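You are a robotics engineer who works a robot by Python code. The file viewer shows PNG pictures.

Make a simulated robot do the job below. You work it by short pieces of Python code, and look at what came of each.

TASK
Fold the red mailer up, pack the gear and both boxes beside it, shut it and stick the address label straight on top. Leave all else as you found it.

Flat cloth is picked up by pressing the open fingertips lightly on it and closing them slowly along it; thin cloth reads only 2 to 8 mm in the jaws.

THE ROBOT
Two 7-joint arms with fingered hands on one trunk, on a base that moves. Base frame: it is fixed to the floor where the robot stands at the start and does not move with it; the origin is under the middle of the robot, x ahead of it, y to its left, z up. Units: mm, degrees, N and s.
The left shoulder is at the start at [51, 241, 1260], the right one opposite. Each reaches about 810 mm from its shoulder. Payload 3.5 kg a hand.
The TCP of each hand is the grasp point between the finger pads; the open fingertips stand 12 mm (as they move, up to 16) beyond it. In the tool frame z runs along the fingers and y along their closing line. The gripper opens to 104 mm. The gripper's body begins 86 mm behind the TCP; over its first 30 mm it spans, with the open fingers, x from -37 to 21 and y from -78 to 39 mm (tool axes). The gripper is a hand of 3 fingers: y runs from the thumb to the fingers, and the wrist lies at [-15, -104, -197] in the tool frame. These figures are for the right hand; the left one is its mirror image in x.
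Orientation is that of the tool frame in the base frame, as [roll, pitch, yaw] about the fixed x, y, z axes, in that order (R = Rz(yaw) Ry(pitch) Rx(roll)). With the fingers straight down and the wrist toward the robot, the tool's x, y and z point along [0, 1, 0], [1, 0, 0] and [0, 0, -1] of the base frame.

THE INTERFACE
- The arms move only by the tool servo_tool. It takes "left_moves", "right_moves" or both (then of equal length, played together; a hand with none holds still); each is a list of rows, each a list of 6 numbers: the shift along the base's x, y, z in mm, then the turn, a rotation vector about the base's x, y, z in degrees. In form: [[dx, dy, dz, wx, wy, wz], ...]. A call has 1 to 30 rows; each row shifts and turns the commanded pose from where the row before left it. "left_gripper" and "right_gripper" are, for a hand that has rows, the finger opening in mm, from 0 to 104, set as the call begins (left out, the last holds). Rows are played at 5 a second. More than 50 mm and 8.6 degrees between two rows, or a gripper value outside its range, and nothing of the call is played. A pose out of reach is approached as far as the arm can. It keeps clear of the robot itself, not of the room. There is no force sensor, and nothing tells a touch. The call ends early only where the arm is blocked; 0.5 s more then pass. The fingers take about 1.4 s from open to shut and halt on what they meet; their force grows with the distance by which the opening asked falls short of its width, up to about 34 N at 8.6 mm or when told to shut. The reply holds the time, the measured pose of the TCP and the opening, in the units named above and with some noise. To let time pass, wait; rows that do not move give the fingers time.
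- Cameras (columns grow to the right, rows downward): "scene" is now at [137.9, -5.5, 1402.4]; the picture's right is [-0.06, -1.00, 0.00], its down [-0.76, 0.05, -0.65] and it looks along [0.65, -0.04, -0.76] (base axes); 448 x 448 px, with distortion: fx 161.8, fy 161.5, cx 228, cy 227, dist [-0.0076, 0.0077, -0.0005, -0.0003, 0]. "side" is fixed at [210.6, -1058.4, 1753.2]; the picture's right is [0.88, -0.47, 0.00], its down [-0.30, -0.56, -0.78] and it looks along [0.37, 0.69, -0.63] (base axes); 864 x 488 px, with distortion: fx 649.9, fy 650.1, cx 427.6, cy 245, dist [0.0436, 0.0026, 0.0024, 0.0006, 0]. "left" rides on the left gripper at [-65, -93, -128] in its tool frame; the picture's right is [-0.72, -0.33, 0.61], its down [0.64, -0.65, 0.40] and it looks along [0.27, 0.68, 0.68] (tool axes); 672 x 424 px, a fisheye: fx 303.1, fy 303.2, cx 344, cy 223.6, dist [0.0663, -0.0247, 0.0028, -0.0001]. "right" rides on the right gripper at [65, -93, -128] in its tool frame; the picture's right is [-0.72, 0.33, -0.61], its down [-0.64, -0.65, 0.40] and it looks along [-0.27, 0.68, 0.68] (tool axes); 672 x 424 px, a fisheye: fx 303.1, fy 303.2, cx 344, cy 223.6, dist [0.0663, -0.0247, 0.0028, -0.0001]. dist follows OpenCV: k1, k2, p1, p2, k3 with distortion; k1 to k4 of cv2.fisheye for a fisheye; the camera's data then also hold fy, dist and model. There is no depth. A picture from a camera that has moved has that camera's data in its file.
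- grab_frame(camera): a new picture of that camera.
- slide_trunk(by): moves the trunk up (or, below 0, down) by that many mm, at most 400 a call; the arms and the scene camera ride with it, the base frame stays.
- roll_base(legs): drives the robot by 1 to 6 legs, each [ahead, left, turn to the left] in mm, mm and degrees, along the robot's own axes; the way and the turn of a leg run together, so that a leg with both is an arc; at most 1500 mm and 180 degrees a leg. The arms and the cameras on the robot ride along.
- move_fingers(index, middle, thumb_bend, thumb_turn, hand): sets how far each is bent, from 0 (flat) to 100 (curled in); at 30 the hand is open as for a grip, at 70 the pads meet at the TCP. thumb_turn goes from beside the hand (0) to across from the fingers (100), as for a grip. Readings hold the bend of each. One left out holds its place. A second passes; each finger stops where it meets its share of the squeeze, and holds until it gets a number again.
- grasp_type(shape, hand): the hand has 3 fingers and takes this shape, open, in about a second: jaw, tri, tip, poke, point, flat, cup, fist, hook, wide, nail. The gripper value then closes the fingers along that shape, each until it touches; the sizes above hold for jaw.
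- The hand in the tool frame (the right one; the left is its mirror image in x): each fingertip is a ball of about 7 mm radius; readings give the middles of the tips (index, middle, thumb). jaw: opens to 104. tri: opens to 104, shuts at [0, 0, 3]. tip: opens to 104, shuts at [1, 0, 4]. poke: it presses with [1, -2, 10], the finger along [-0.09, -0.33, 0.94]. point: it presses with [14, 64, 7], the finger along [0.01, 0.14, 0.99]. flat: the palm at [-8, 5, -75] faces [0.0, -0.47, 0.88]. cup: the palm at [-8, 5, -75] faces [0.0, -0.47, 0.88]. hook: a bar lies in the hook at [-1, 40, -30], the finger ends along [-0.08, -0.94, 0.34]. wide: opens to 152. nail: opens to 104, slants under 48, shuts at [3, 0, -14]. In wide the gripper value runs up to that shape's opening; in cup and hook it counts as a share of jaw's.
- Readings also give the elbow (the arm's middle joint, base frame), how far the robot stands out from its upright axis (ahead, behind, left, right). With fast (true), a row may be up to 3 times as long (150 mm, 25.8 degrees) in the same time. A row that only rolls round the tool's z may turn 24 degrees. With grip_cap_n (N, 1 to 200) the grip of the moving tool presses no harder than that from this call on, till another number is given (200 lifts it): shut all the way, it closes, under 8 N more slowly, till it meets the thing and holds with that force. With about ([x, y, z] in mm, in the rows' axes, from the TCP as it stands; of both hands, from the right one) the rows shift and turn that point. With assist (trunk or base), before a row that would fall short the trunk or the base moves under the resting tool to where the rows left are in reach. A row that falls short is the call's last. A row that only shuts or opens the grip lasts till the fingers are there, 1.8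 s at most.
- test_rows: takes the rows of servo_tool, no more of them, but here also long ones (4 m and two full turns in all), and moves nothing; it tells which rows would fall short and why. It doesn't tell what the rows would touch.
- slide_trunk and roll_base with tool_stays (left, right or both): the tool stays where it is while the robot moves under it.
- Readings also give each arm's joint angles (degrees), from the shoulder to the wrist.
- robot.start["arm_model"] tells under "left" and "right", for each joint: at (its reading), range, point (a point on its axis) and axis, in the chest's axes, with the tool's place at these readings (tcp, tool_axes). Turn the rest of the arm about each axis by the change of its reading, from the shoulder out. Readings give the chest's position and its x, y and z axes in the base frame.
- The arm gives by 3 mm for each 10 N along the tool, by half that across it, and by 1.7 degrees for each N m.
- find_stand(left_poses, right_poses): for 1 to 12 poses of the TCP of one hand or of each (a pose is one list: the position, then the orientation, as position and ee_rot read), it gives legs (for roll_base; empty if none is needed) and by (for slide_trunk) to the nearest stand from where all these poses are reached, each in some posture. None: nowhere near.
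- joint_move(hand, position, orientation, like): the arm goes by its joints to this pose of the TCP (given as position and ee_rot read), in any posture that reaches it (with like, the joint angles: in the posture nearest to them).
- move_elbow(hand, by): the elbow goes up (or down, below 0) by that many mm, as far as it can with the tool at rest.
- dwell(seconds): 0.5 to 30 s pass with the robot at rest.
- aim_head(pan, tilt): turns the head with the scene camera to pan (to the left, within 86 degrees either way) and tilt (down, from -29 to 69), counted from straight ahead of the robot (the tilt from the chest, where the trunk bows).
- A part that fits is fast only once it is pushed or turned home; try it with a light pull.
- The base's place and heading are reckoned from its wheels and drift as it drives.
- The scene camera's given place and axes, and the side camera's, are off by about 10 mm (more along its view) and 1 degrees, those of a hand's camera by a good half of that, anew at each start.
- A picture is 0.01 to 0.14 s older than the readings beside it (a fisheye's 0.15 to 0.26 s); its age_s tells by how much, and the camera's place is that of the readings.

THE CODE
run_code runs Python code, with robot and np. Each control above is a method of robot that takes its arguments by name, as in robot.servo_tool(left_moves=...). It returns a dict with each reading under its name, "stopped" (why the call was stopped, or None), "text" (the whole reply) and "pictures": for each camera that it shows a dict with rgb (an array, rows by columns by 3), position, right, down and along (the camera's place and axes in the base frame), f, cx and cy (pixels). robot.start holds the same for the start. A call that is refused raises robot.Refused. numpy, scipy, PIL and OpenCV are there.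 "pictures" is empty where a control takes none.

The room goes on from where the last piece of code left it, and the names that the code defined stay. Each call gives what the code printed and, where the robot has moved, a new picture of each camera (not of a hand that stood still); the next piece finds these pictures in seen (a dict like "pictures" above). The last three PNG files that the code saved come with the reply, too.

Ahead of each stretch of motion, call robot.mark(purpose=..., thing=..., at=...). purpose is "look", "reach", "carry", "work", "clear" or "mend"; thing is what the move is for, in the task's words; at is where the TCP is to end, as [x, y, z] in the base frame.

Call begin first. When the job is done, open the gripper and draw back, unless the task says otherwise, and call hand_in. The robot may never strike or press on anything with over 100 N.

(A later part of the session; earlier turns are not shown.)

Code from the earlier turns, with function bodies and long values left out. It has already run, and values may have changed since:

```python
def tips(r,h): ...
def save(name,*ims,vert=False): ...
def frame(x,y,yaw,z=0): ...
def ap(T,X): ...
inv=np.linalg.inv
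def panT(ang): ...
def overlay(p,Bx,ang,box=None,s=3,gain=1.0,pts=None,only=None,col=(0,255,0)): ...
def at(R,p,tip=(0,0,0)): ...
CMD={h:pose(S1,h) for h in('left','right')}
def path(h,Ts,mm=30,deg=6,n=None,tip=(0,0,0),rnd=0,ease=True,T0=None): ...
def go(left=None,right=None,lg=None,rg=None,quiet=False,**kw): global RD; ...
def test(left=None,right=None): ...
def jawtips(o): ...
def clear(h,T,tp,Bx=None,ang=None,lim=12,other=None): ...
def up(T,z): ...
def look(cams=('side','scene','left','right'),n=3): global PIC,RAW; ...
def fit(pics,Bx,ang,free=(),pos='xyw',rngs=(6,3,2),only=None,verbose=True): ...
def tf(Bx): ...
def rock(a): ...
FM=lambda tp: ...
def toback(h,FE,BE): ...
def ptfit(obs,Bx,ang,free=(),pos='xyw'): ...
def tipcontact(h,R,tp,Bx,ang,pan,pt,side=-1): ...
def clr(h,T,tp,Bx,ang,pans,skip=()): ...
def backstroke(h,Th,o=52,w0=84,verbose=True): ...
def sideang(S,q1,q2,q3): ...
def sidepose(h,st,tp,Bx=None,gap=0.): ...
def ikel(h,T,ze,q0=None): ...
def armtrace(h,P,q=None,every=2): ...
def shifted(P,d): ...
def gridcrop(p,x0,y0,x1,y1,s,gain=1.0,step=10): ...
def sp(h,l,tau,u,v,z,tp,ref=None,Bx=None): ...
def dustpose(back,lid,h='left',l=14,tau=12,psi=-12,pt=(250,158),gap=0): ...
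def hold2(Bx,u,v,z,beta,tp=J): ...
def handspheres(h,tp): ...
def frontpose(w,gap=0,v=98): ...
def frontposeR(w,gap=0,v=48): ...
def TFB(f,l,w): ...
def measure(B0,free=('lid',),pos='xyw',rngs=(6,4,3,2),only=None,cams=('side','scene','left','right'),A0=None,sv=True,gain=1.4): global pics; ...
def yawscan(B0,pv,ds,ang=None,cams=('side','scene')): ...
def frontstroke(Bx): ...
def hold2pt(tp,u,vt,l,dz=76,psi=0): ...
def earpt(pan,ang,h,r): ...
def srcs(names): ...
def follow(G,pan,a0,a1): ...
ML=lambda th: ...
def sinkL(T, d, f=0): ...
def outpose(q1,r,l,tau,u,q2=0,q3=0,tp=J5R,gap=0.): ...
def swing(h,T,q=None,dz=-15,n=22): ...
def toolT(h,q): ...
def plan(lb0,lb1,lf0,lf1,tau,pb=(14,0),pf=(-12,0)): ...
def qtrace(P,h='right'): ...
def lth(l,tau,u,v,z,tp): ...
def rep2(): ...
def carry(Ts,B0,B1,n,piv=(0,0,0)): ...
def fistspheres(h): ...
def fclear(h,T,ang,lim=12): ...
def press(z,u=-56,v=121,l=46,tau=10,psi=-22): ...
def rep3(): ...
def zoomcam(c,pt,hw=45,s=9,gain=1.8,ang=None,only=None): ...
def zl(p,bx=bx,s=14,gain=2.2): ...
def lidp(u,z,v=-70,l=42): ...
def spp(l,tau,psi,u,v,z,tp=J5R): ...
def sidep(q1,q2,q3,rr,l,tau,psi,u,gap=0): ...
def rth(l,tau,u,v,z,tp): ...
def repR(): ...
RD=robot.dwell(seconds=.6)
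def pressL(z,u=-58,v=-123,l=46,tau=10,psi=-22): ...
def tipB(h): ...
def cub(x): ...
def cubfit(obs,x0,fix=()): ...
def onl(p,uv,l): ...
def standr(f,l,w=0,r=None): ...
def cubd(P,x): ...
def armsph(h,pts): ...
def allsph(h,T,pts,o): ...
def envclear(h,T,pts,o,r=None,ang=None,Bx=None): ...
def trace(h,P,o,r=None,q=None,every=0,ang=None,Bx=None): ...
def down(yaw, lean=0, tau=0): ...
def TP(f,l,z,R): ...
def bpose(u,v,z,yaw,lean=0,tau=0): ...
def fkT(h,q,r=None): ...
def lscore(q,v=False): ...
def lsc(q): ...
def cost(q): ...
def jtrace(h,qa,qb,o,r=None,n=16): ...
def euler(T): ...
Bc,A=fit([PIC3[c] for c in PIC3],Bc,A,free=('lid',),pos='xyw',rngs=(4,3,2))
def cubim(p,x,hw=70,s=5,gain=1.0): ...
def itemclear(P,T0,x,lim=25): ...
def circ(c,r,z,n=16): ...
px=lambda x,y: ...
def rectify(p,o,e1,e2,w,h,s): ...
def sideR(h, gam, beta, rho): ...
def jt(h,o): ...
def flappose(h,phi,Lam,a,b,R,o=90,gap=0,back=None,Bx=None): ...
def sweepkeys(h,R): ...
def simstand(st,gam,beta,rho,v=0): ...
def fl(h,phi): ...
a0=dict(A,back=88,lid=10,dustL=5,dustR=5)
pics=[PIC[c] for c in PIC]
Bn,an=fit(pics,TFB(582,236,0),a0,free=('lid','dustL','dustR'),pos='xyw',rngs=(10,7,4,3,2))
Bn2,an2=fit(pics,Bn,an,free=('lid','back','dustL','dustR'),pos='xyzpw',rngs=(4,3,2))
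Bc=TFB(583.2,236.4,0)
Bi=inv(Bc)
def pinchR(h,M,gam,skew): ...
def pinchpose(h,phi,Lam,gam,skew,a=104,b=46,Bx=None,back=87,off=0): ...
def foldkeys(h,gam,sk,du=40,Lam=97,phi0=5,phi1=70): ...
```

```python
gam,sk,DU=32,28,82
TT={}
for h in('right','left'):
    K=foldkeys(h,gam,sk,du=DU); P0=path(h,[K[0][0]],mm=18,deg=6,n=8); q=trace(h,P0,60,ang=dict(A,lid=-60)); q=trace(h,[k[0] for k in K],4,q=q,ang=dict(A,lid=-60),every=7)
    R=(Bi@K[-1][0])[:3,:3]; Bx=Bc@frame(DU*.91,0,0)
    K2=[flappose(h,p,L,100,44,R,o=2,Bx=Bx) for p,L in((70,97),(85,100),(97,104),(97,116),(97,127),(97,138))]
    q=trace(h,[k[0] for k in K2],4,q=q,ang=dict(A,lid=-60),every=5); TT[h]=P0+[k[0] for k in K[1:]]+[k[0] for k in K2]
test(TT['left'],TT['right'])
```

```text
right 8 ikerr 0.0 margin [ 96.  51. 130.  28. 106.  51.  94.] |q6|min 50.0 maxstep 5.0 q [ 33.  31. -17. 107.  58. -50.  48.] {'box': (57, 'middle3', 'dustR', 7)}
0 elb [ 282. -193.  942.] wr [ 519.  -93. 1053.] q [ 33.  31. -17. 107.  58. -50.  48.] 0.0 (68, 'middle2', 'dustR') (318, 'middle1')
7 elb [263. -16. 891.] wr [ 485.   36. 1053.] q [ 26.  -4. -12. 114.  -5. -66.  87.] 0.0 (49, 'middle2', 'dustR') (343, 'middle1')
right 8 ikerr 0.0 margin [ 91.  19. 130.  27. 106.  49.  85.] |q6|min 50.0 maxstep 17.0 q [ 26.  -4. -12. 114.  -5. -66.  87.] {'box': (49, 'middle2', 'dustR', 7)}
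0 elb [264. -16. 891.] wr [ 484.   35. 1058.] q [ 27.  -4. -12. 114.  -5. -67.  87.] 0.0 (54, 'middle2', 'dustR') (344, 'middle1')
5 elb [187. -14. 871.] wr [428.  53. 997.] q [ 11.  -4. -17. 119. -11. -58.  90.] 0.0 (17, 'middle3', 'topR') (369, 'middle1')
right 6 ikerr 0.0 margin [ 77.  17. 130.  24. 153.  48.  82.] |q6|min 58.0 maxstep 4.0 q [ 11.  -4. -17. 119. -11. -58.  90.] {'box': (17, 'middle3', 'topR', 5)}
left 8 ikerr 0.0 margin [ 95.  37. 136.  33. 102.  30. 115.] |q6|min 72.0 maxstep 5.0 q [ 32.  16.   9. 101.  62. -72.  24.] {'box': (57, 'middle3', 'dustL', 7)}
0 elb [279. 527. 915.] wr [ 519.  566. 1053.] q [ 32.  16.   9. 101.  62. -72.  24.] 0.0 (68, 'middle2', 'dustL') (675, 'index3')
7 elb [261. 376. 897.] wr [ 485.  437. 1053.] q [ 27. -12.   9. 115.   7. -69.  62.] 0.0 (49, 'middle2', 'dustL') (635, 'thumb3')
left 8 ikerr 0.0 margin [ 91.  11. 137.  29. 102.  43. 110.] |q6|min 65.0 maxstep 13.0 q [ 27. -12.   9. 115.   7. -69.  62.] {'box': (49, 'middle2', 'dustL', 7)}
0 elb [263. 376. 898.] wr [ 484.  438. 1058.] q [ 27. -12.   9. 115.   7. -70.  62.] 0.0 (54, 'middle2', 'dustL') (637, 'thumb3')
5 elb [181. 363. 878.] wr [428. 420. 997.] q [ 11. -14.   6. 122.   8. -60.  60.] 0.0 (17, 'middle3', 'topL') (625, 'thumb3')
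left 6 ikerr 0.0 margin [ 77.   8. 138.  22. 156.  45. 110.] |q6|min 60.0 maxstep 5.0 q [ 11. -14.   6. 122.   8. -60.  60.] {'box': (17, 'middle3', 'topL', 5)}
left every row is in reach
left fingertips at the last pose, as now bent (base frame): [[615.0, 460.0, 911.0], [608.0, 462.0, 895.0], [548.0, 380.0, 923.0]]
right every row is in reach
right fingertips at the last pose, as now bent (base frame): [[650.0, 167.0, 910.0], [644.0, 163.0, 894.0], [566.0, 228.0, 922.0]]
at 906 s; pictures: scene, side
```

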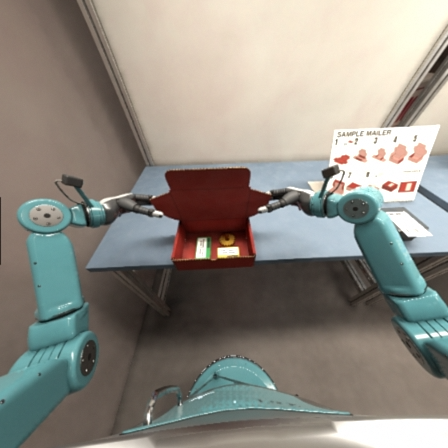

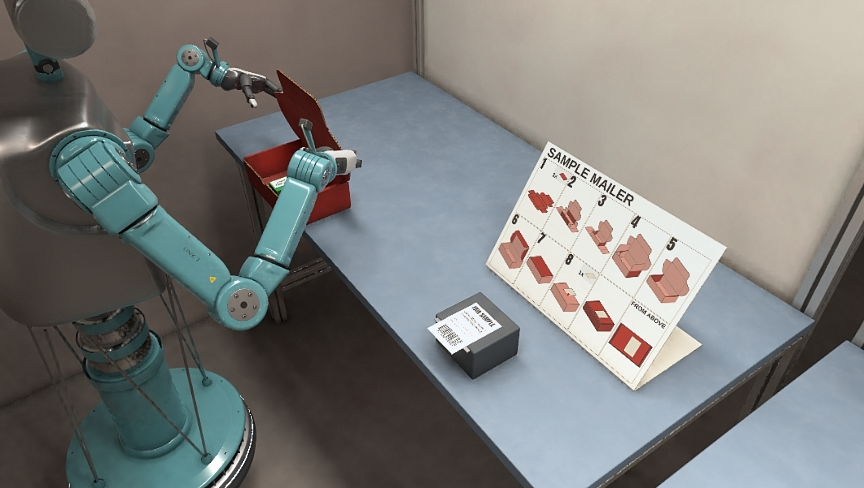

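```python
KK={h:pinchpose(h,5,97,gam,0,a=100,b=47)[0] for h in('right','left')}
PA={h:path(h,[KK[h]],n=8,tip=(0,20,3)) for h in KK}
aa=dict(A,back=87,lid=10,dustL=5,dustR=5)
for h in KK: print([clear(h,T,jawtips(90 if i<4 else 44),Bc,aa,lim=14) for i,T in enumerate(PA[h])])
robot.mark(purpose='mend',thing='dust flaps of the red mailer (pinch them; the box slid)',at=[float(x) for x in KK['right'][:3,3]])
r=go(left=PA['left'][:5],right=PA['right'][:5],quiet=True)
r=go(left=PA['left'][5:],right=PA['right'][5:],lg=40,rg=40)
Bn,an=measure(Bc,free=('lid','dustL','dustR'),pos='xyw',A0=aa,rngs=(8,5,3,2))
save('b.png',overlay(PIC['left'],Bn,an,box=(150,0,672,424),s=1.8,gain=1.3),overlay(PIC['right'],Bn,an,box=(0,0,522,424),s=1.8,gain=1.3))
```

```text
[{'dustR': (-5, 'middle3')}, {'dustR': (3, 'middle3')}, {'dustR': (11, 'middle3')}, {}, {'dustR': (3, 'middle3')}, {'dustR': (10, 'middle3')}, {}, {}]
[{'dustL': (-7, 'middle3')}, {'dustL': (1, 'middle3')}, {'dustL': (10, 'middle3')}, {}, {'dustL': (3, 'middle3')}, {'dustL': (10, 'middle3')}, {}, {}]
t 908.9 stopped None base [49.0, 201.3, 7.3] chest [100.8, 207.9, 1172.3]
  left [594.3, 473.2, 977.8] [166.5, 58.3, 90.6] open 44.7 jaw bend [54.0, 54.0, 52.0, 100.0] q [31.2, 16.8, 9.0, 101.3, 62.3, -71.7, 24.6] elb [211.8, 557.0, 912.5]
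  right [634.1, 148.4, 975.3] [167.6, -58.1, 102.5] open 43.8 jaw bend [54.0, 54.0, 51.0, 100.0] q [33.5, 31.2, -17.5, 106.8, 58.3, -50.0, 47.9] elb [302.0, -156.8, 937.9]
  err left [-2.1 -0.8  1.2] [-0.4 -0.2  0.3]
  err right [-1.1 -0.6 -1.3] [0.1 0.5 0.2]
fit {'x': np.float64(0.1), 'y': np.float64(-0.2), 'w': np.float64(0.3), 'lid': np.float64(-1.9), 'dustL': np.float64(-1.5), 'dustR': np.float64(0.5)} sd [0.4 0.2 0.2 0.1 0.8 0.6] n [309, 416, 91, 176] med 1.0 {'back': 87, 'lid': np.float64(8.1), 'ebL': 90, 'ebR': 90, 'front': 86.5, 'efL': 90, 'efR': 90, 'outL': 90, 'topL': 86, 'inL': 94, 'outR': 90, 'topR': 86, 'inR': 94, 'dustL': np.float64(3.5), 'dustR': np.float64(5.5)}
(array([583.3, 236.2, 803.2]), array([0.  , 0.  , 0.31]))
at 909 s; pictures: scene, right, left, side, a.png, b.png
```

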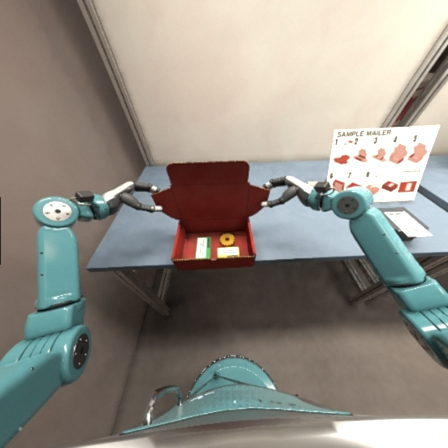

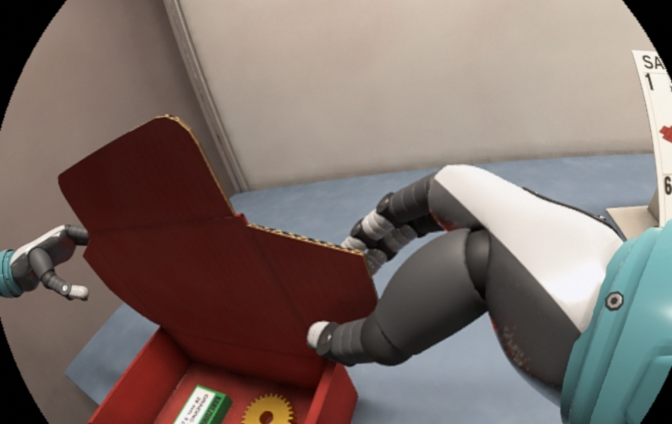

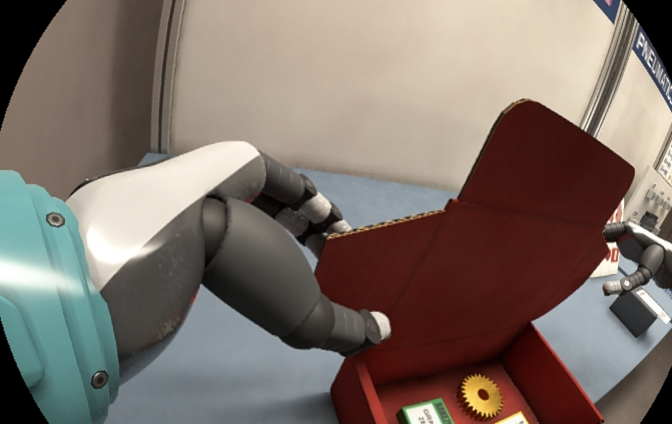

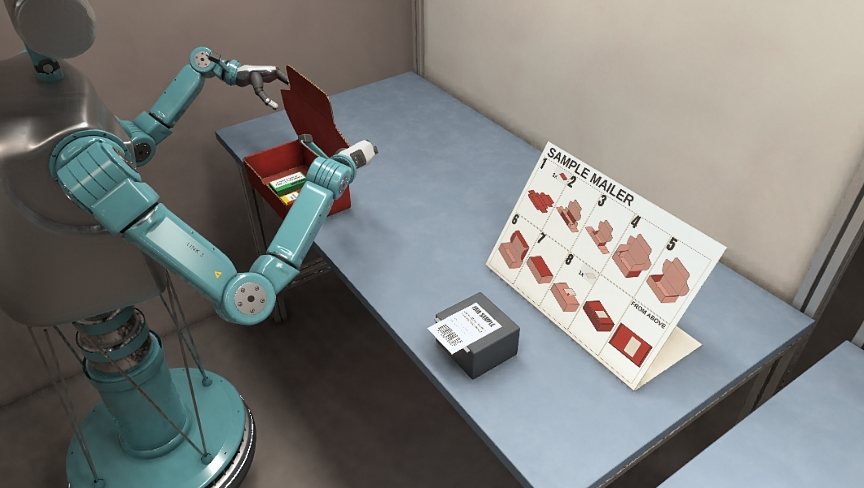

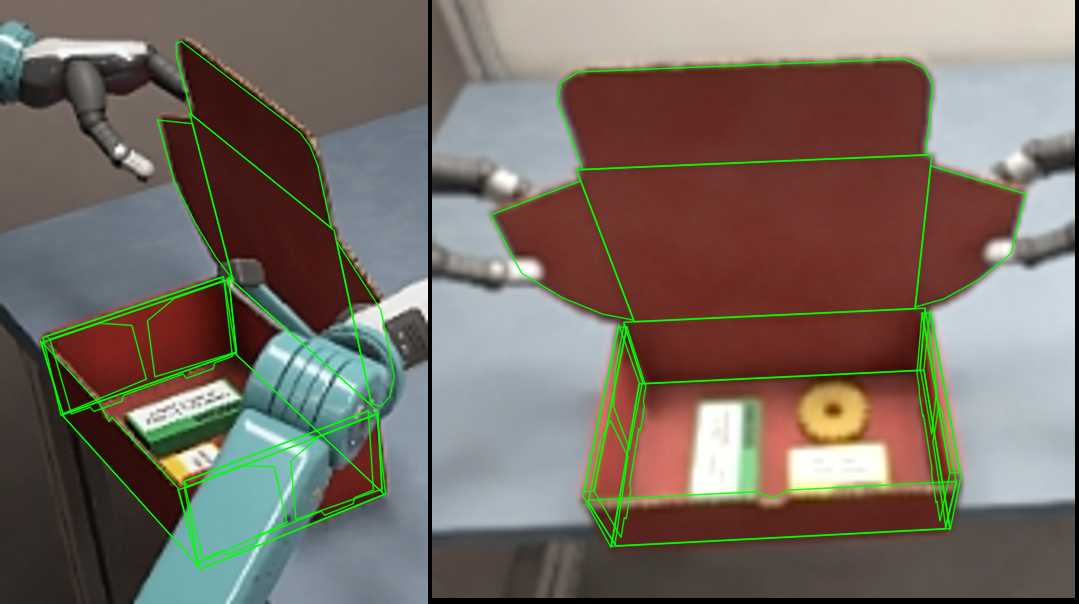

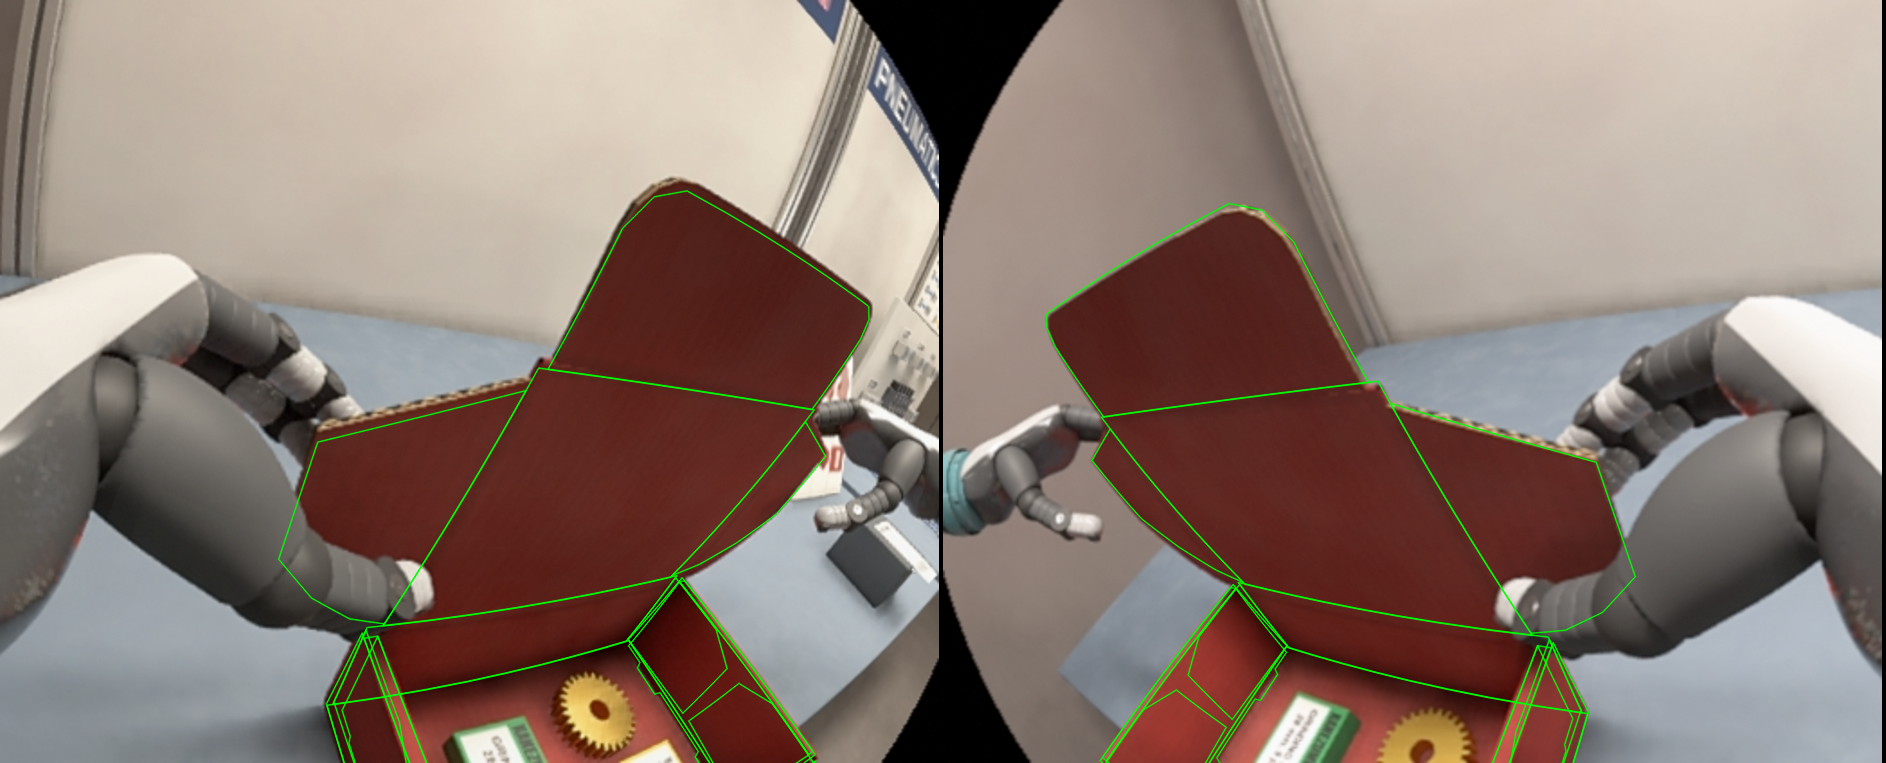

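```python
Bc=TFB(583.2,236.3,0.2); Bi=inv(Bc)
KK={h:pinchpose(h,4.5,95.5,gam,0,a=100,b=46,off=1)[0] for h in('right','left')}
print([(KK[h][:3,3]-CMD[h][:3,3]).round(1) for h in KK])
r=go(left=[KK['left']],right=[KK['right']],quiet=True)
r=go(left=[KK['left']],right=[KK['right']],lg=0,rg=0,grip_cap_n=20)
def flaptips(h,B,ang):
    n='dustR' if h=='right' else 'dustL'; X=ap(inv(B@panT(ang)[n]),tips(RD,h)); return np.c_[X[:,0]-152,np.abs(X[:,1])-114,-X[:,2]-1].round(1)
Bn,an=measure(Bc,free=('lid','dustL','dustR'),pos='xyw',A0=an,rngs=(6,4,3,2))
print(flaptips('left',Bn,an),flaptips('right',Bn,an))
save('b.png',overlay(PIC['left'],Bn,an,box=(200,100,520,424),s=2.7,gain=1.3),overlay(PIC['right'],Bn,an,box=(150,100,470,424),s=2.7,gain=1.3))
```

```text
[array([4.6, 1.6, 0.5]), array([ 3.6, -0.3,  0.5])]
t 912.3 stopped None base [49.0, 201.3, 7.3] chest [100.9, 208.1, 1172.2]
  left [598.5, 473.2, 977.0] [169.7, 58.2, 92.9] open 0.4 jaw bend [71.0, 71.0, 69.0, 100.0] q [32.7, 17.1, 8.3, 100.0, 62.0, -72.9, 25.8] elb [218.0, 560.9, 919.0]
  right [637.6, 150.9, 975.8] [169.3, -58.2, 101.4] open 0.1 jaw bend [71.0, 71.0, 69.0, 100.0] q [35.0, 30.9, -18.0, 105.1, 59.4, -50.9, 47.5] elb [306.5, -153.2, 945.1]
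  err left [-1.6 -0.5 -0.1] [-0.2  0.   0.1]
  err right [-2.1  0.3 -1.3] [ 0.2 -0.1 -0.2]
fit {'x': np.float64(-0.1), 'y': np.float64(-0.0), 'w': np.float64(0.1), 'lid': np.float64(1.4), 'dustL': np.float64(-1.2), 'dustR': np.float64(-0.4)} sd [0.3 0.2 0.2 0.1 1.  0.8] n [293, 380, 89, 128] med 0.91 {'back': 87, 'lid': np.float64(9.4), 'ebL': 90, 'ebR': 90, 'front': 86.5, 'efL': 90, 'efR': 90, 'outL': 90, 'topL': 86, 'inL': 94, 'outR': 90, 'topR': 86, 'inR': 94, 'dustL': np.float64(2.2), 'dustR': np.float64(5.1)}
(array([583.1, 236.3, 803.2]), array([0.  , 0.  , 0.26]))
[[108.1  39.8   3.9]
 [ 92.2  50.9   3.7]
 [101.7  45.7  -8.4]] [[107.3  40.8   4.8]
 [ 90.5  50.7   5.5]
 [100.3  45.9  -7.2]]
at 912 s; pictures: scene, right, left, side, a.png, b.png
```

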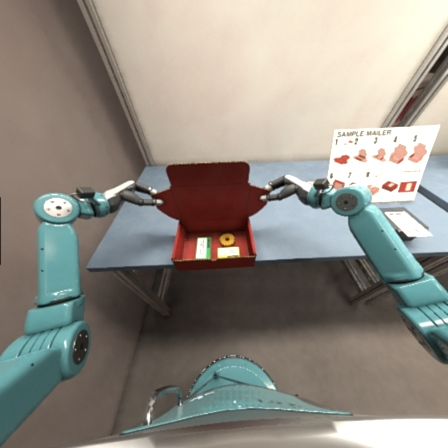

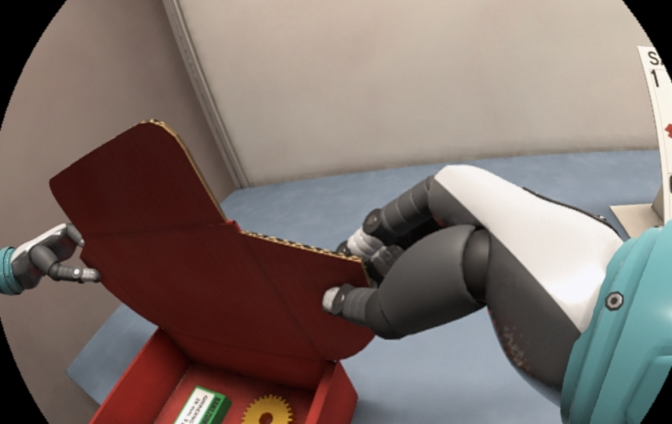

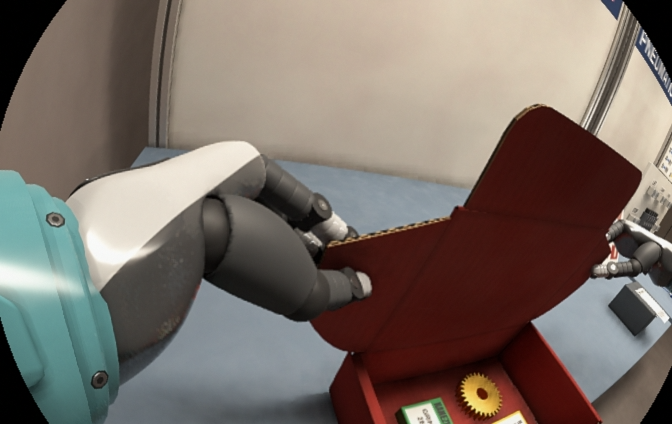

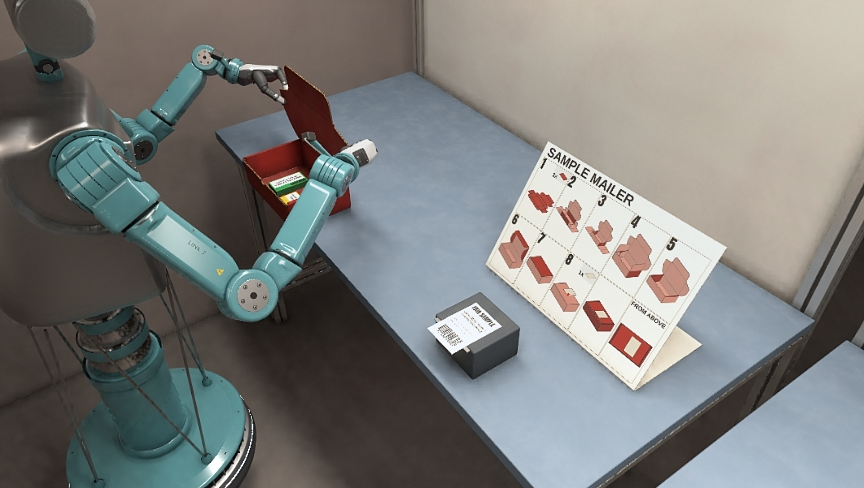

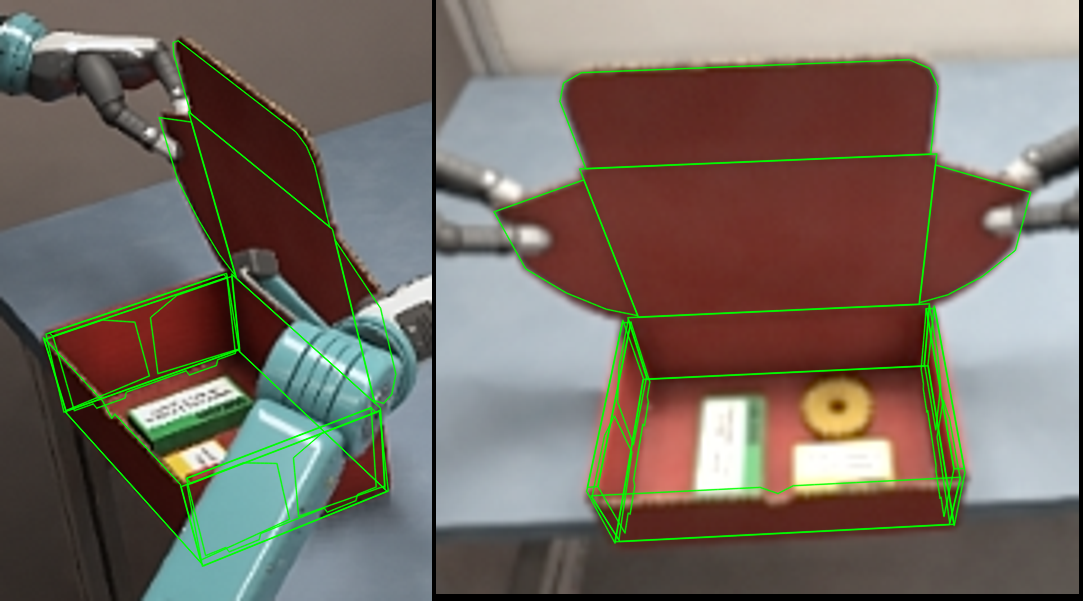

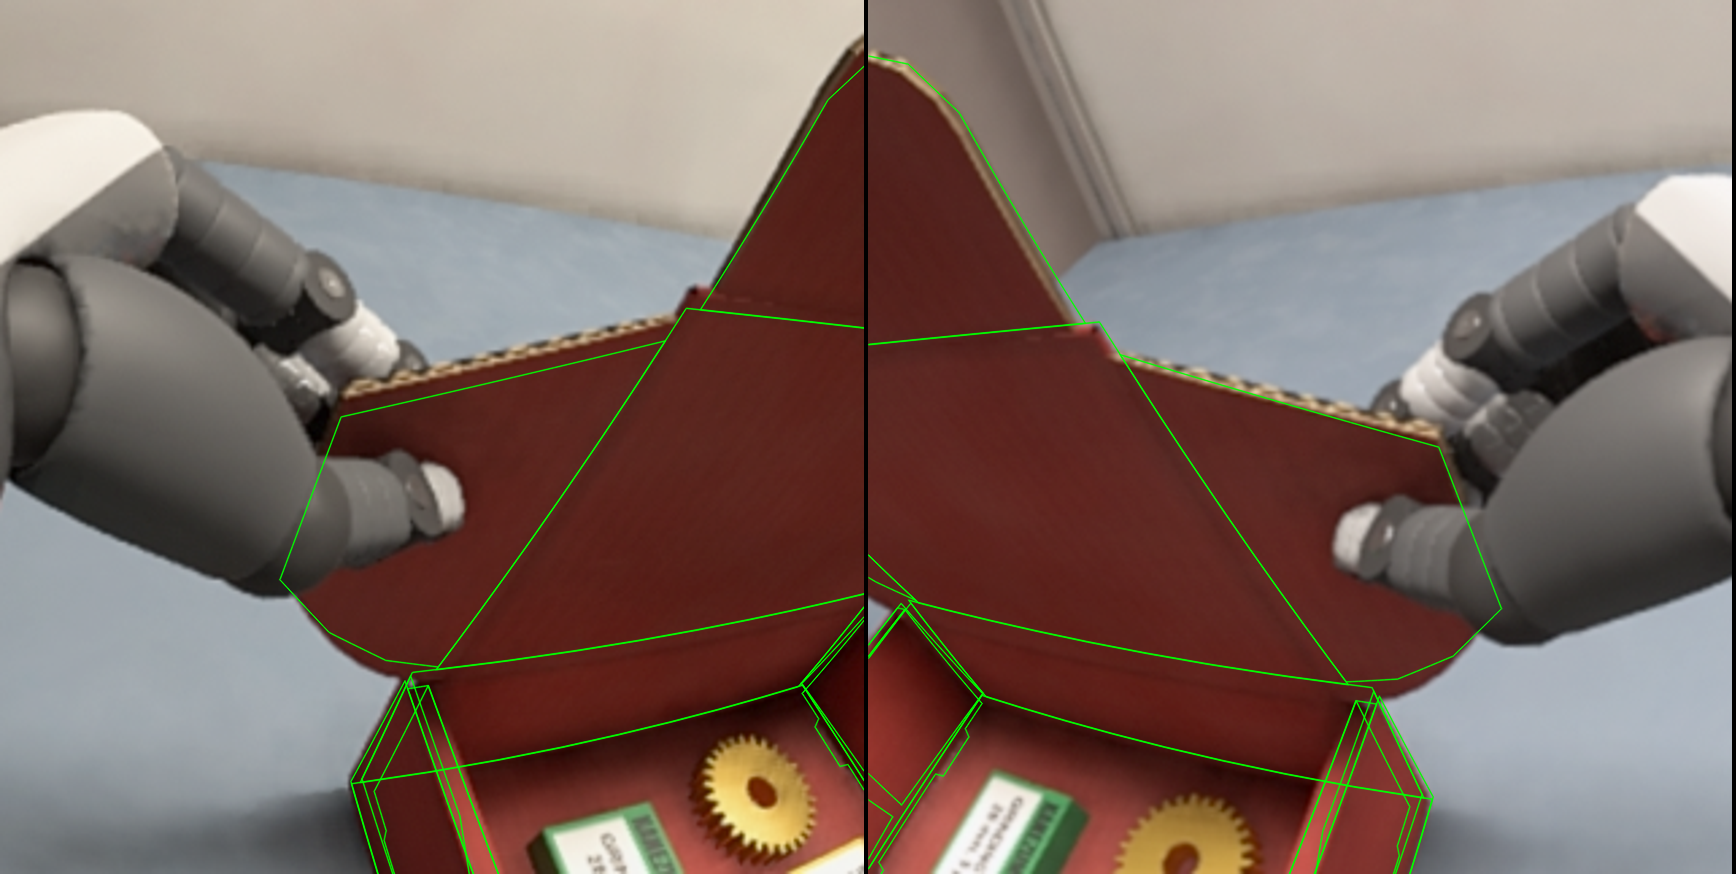

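```python
B0=Bc.copy()
def foldpose(h,phi,Lam=95.5):
    du=DU*(np.sin(np.radians(phi))-np.sin(np.radians(4.5)))/(np.sin(np.radians(70))-np.sin(np.radians(4.5)))
    return pinchpose(h,phi,Lam,gam,np.interp(phi,[4.5,30,70],[0,0,sk]),a=100,b=46,off=1,Bx=B0@frame(du,0,0))[0]
robot.mark(purpose='work',thing='dust flaps of the red mailer (fold them in)',at=[float(x) for x in foldpose('right',70)[:3,3]])
ph=[7,11,16,21,26,31,36,40]
r=go(left=[foldpose('left',p) for p in ph],right=[foldpose('right',p) for p in ph])
aa=dict(A,back=86,lid=9,dustL=40,dustR=40)
Bn,an=measure(B0@frame(50,0,0),free=('lid','dustL','dustR'),pos='xyw',A0=aa,rngs=(10,7,4,3,2))
print(flaptips('left',Bn,an),flaptips('right',Bn,an))
save('b.png',overlay(PIC['left'],Bn,an,box=(200,50,620,424),s=2.2,gain=1.3),overlay(PIC['right'],Bn,an,box=(50,50,470,424),s=2.2,gain=1.3))
```

```text
t 914.4 stopped None base [49.0, 201.3, 7.3] chest [99.6, 206.9, 1171.9]
  left [624.2, 470.4, 977.1] [177.7, 61.1, 129.3] open 0.9 jaw bend [70.0, 70.0, 69.0, 100.0] q [26.8, 13.2, -1.1, 113.7, 24.1, -62.8, 65.0] elb [197.5, 528.5, 896.5]
  right [664.2, 160.4, 976.8] [177.9, -61.3, 64.5] open 0.2 jaw bend [70.0, 70.0, 70.0, 100.0] q [29.3, 12.8, -16.2, 114.6, 10.2, -61.9, 81.3] elb [286.7, -69.9, 900.8]
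  err left [-3.4  3.9  2.6] [ 0.3 -0.1  0.3]
  err right [-0.5 -3.8  2.3] [-0.  -0.2 -0.4]
fit {'x': np.float64(-44.0), 'y': np.float64(0.1), 'w': np.float64(0.7), 'lid': np.float64(-17.1), 'dustL': np.float64(-26.8), 'dustR': np.float64(-19.0)} sd [0.5 0.3 0.1 0.2 1.2 1. ] n [339, 387, 30, 71] med 0.78 {'back': 86, 'lid': np.float64(-8.1), 'ebL': 90, 'ebR': 90, 'front': 86.5, 'efL': 90, 'efR': 90, 'outL': 90, 'topL': 86, 'inL': 94, 'outR': 90, 'topR': 86, 'inR': 94, 'dustL': np.float64(13.2), 'dustR': np.float64(21.0)}
(array([589.2, 236.4, 803.2]), array([0.  , 0.  , 0.93]))
[[103.6  40.6   1.1]
 [ 91.1  47.6   1.1]
 [ 98.2  41.  -10.6]] [[100.3  45.5   7.5]
 [ 89.7  48.5   7.1]
 [ 97.1  44.1  -5.3]]
at 914 s; pictures: scene, right, left, side, a.png, b.png
```

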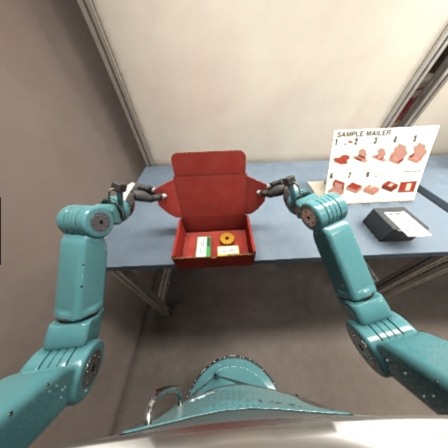

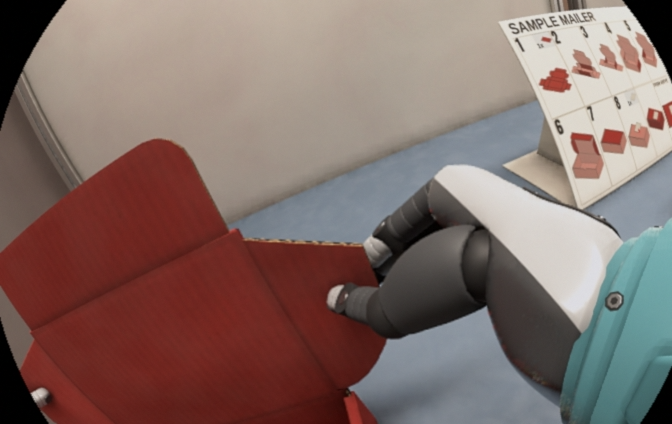

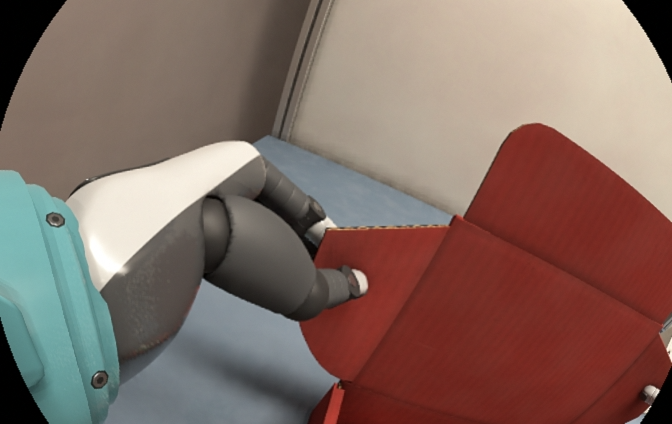

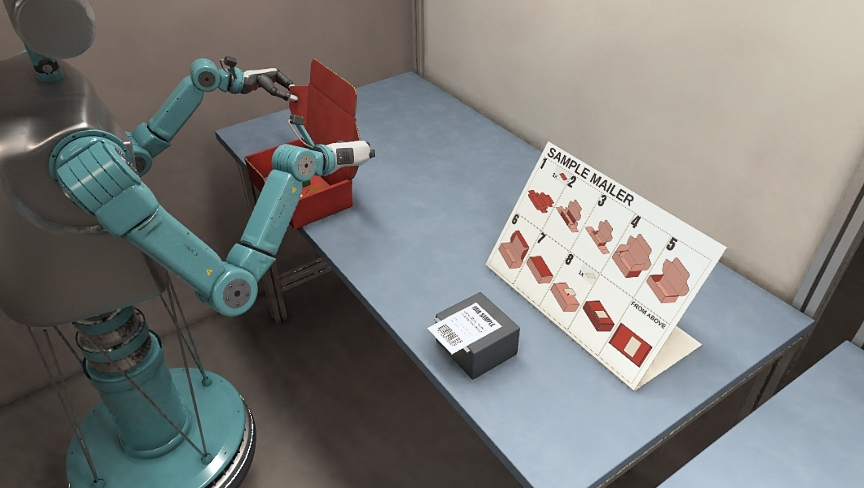

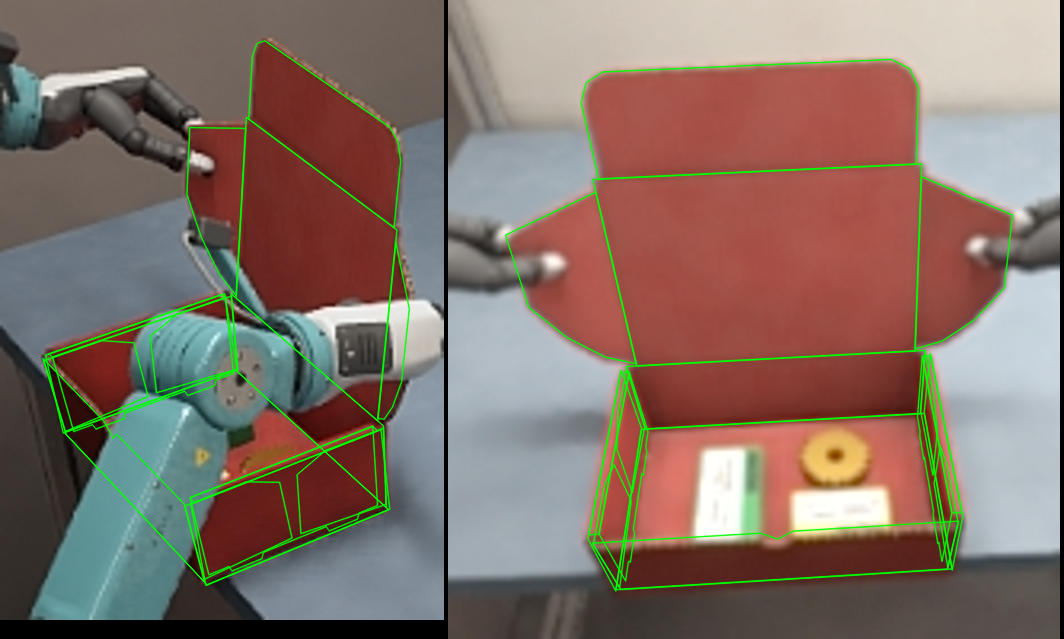

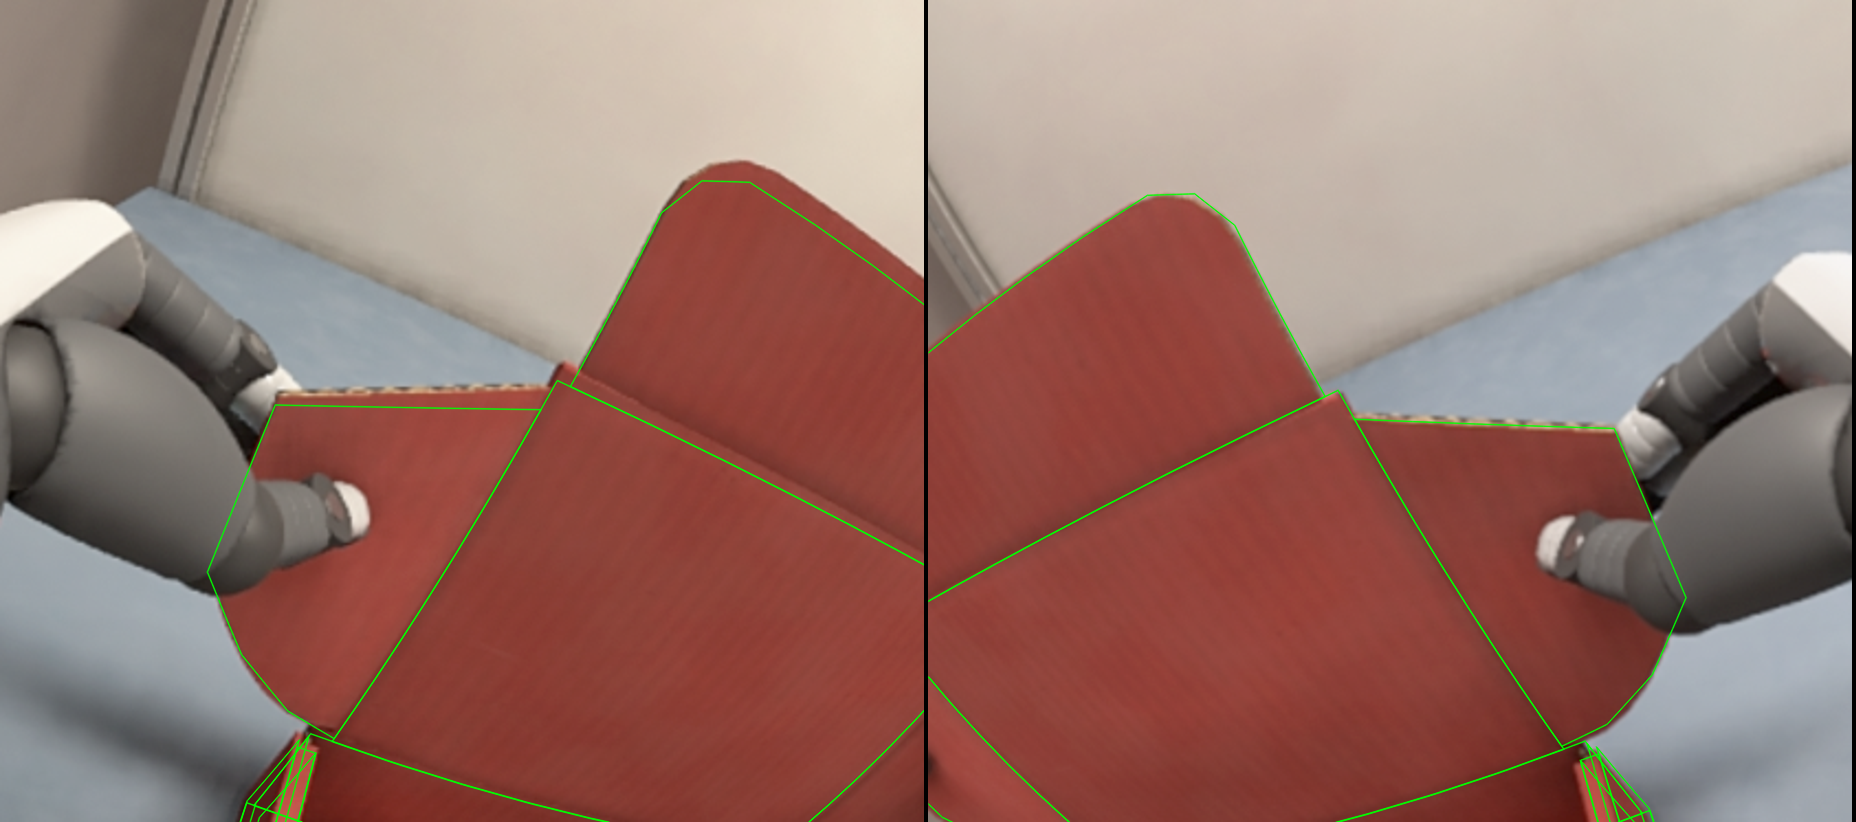

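```python
r=go(left=[up(foldpose('left',40),z) for z in(2,4,6)],right=[up(foldpose('right',40),z) for z in(2,4,6)])
look(n=3); pics=[PIC[c] for c in PIC]
save('b.png',overlay(PIC['scene'],Bn,an,s=4),overlay(PIC['side'],Bn,an,s=3))
```

```text
t 915.5 stopped None base [49.0, 201.3, 7.3] chest [101.5, 207.3, 1172.8]
  left [626.7, 470.3, 979.3] [178.2, 61.1, 129.8] open 0.8 jaw bend [70.0, 70.0, 69.0, 100.0] q [27.4, 12.9, -1.4, 113.8, 23.7, -63.5, 65.4] elb [199.3, 529.7, 898.3]
  right [663.9, 161.2, 981.0] [178.3, -61.2, 64.2] open 0.1 jaw bend [70.0, 70.0, 70.0, 100.0] q [29.9, 12.6, -16.3, 114.7, 10.3, -62.9, 81.3] elb [291.4, -68.7, 899.1]
  err left [-0.9  3.8 -1.2] [0.1 0.1 0.4]
  err right [-0.8 -3.   0.5] [-0.   0.1 -0.3]
at 916 s; pictures: scene, side, b.png
```

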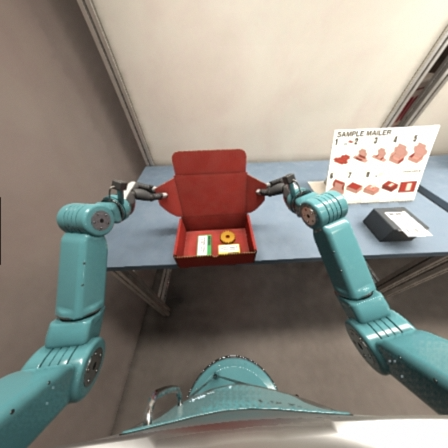

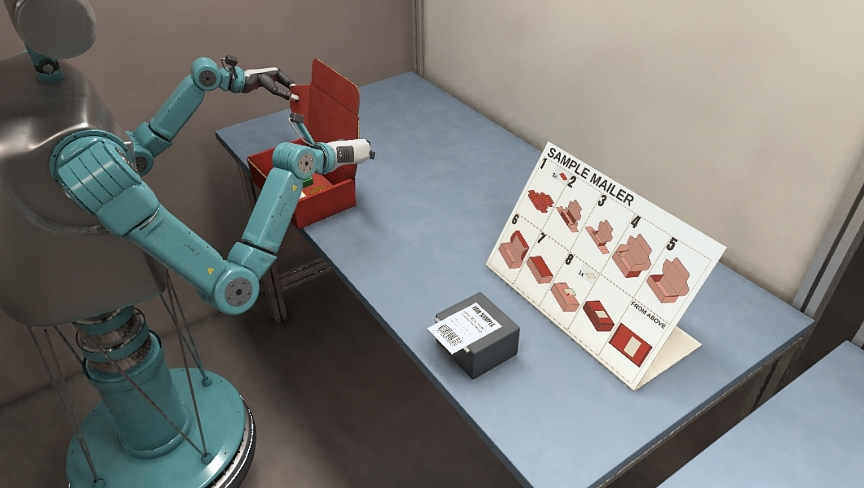

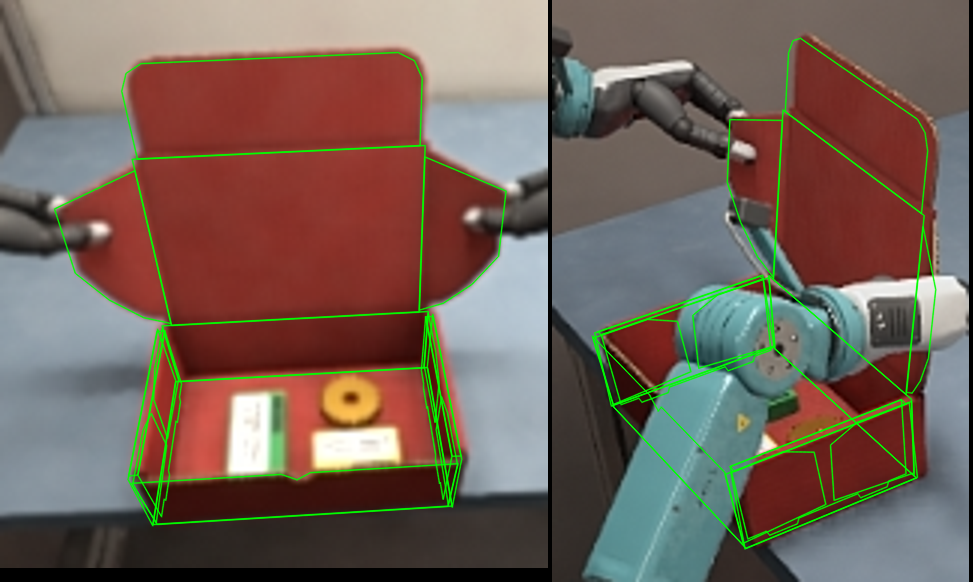

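```python
look(n=5); pics=[PIC[c] for c in PIC]
Bn,an=fit(pics,Bn@frame(6,0,0),dict(an,dustL=24,dustR=24),free=('lid','dustL','dustR'),pos='xyw',rngs=(6,4,3,2)); print(tf(Bn))
Bn2,an2=fit(pics,Bn,an,free=('lid','back','dustL','dustR'),pos='xyzpw',rngs=(4,3,2)); print(tf(Bn2))
for c in('left','right'):
    B_,a_=fit([PIC[c]],Bn,an,free=('lid','dustL' if c=='left' else 'dustR'),pos='xyz',rngs=(8,5,3,2),only=['lid','tuck','dustL','dustR']); print(c,tf(B_),flaptips(c,B_,a_))
save('a.png',overlay(PIC['side'],Bn2,an2,s=3.2),overlay(PIC['scene'],Bn2,an2,s=4.5,gain=1.3))
save('b.png',overlay(PIC['left'],Bn2,an2,box=(200,50,620,424),s=2.2,gain=1.3),overlay(PIC['right'],Bn2,an2,box=(50,50,470,424),s=2.2,gain=1.3))
```

```text
fit {'x': np.float64(-1.4), 'y': np.float64(-3.0), 'w': np.float64(0.3), 'lid': np.float64(-0.8), 'dustL': np.float64(-3.2), 'dustR': np.float64(8.3)} sd [0.5 0.3 0.2 0.2 1.5 0.7] n [339, 427, 19, 60] med 0.76 {'back': 86, 'lid': np.float64(-8.9), 'ebL': 90, 'ebR': 90, 'front': 86.5, 'efL': 90, 'efR': 90, 'outL': 90, 'topL': 86, 'inL': 94, 'outR': 90, 'topR': 86, 'inR': 94, 'dustL': np.float64(20.8), 'dustR': np.float64(32.3)}
(array([593.9, 233.5, 803.2]), array([0.  , 0.  , 1.24]))
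fit {'x': np.float64(-3.3), 'y': np.float64(-0.0), 'z': np.float64(1.1), 'p': np.float64(0.1), 'w': np.float64(-0.1), 'lid': np.float64(11.9), 'back': np.float64(-9.2), 'dustL': np.float64(2.5), 'dustR': np.float64(0.8)} sd [0.6 0.3 0.4 0.3 0.2 1.3 1.  2.4 1.1] n [344, 448, 8, 59] med 0.63 {'back': np.float64(76.8), 'lid': np.float64(3.0), 'ebL': 90, 'ebR': 90, 'front': 86.5, 'efL': 90, 'efR': 90, 'outL': 90, 'topL': 86, 'inL': 94, 'outR': 90, 'topR': 86, 'inR': 94, 'dustL': np.float64(23.3), 'dustR': np.float64(33.1)}
(array([590.5, 233.4, 804.3]), array([-0.  ,  0.06,  1.18]))
fit {'x': np.float64(-6.1), 'y': np.float64(1.6), 'z': np.float64(5.7), 'lid': np.float64(-0.8), 'dustL': np.float64(-4.1)} sd [1.7 0.5 0.7 0.7 1.6] n [47] med 0.29 {'back': 86, 'lid': np.float64(-9.6), 'ebL': 90, 'ebR': 90, 'front': 86.5, 'efL': 90, 'efR': 90, 'outL': 90, 'topL': 86, 'inL': 94, 'outR': 90, 'topR': 86, 'inR': 94, 'dustL': np.float64(16.7), 'dustR': np.float64(32.3)}
left (array([587.7, 235. , 808.9]), array([0.  , 0.  , 1.24])) [[101.1  40.1   6.2]
 [ 88.5  47.    7. ]
 [ 95.4  41.2  -5.3]]
fit {'x': np.float64(-3.0), 'y': np.float64(2.9), 'z': np.float64(1.4), 'lid': np.float64(0.3), 'dustR': np.float64(-5.0)} sd [1.3 0.5 0.5 0.7 1.1] n [47] med 0.29 {'back': 86, 'lid': np.float64(-8.5), 'ebL': 90, 'ebR': 90, 'front': 86.5, 'efL': 90, 'efR': 90, 'outL': 90, 'topL': 86, 'inL': 94, 'outR': 90, 'topR': 86, 'inR': 94, 'dustL': np.float64(20.8), 'dustR': np.float64(27.3)}
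right (array([590.8, 236.3, 804.6]), array([0.  , 0.  , 1.24])) [[102.3  45.8   8.8]
 [ 88.1  50.6   7.2]
 [ 99.   44.6  -4.3]]
at 916 s; pictures: a.png, b.png
```

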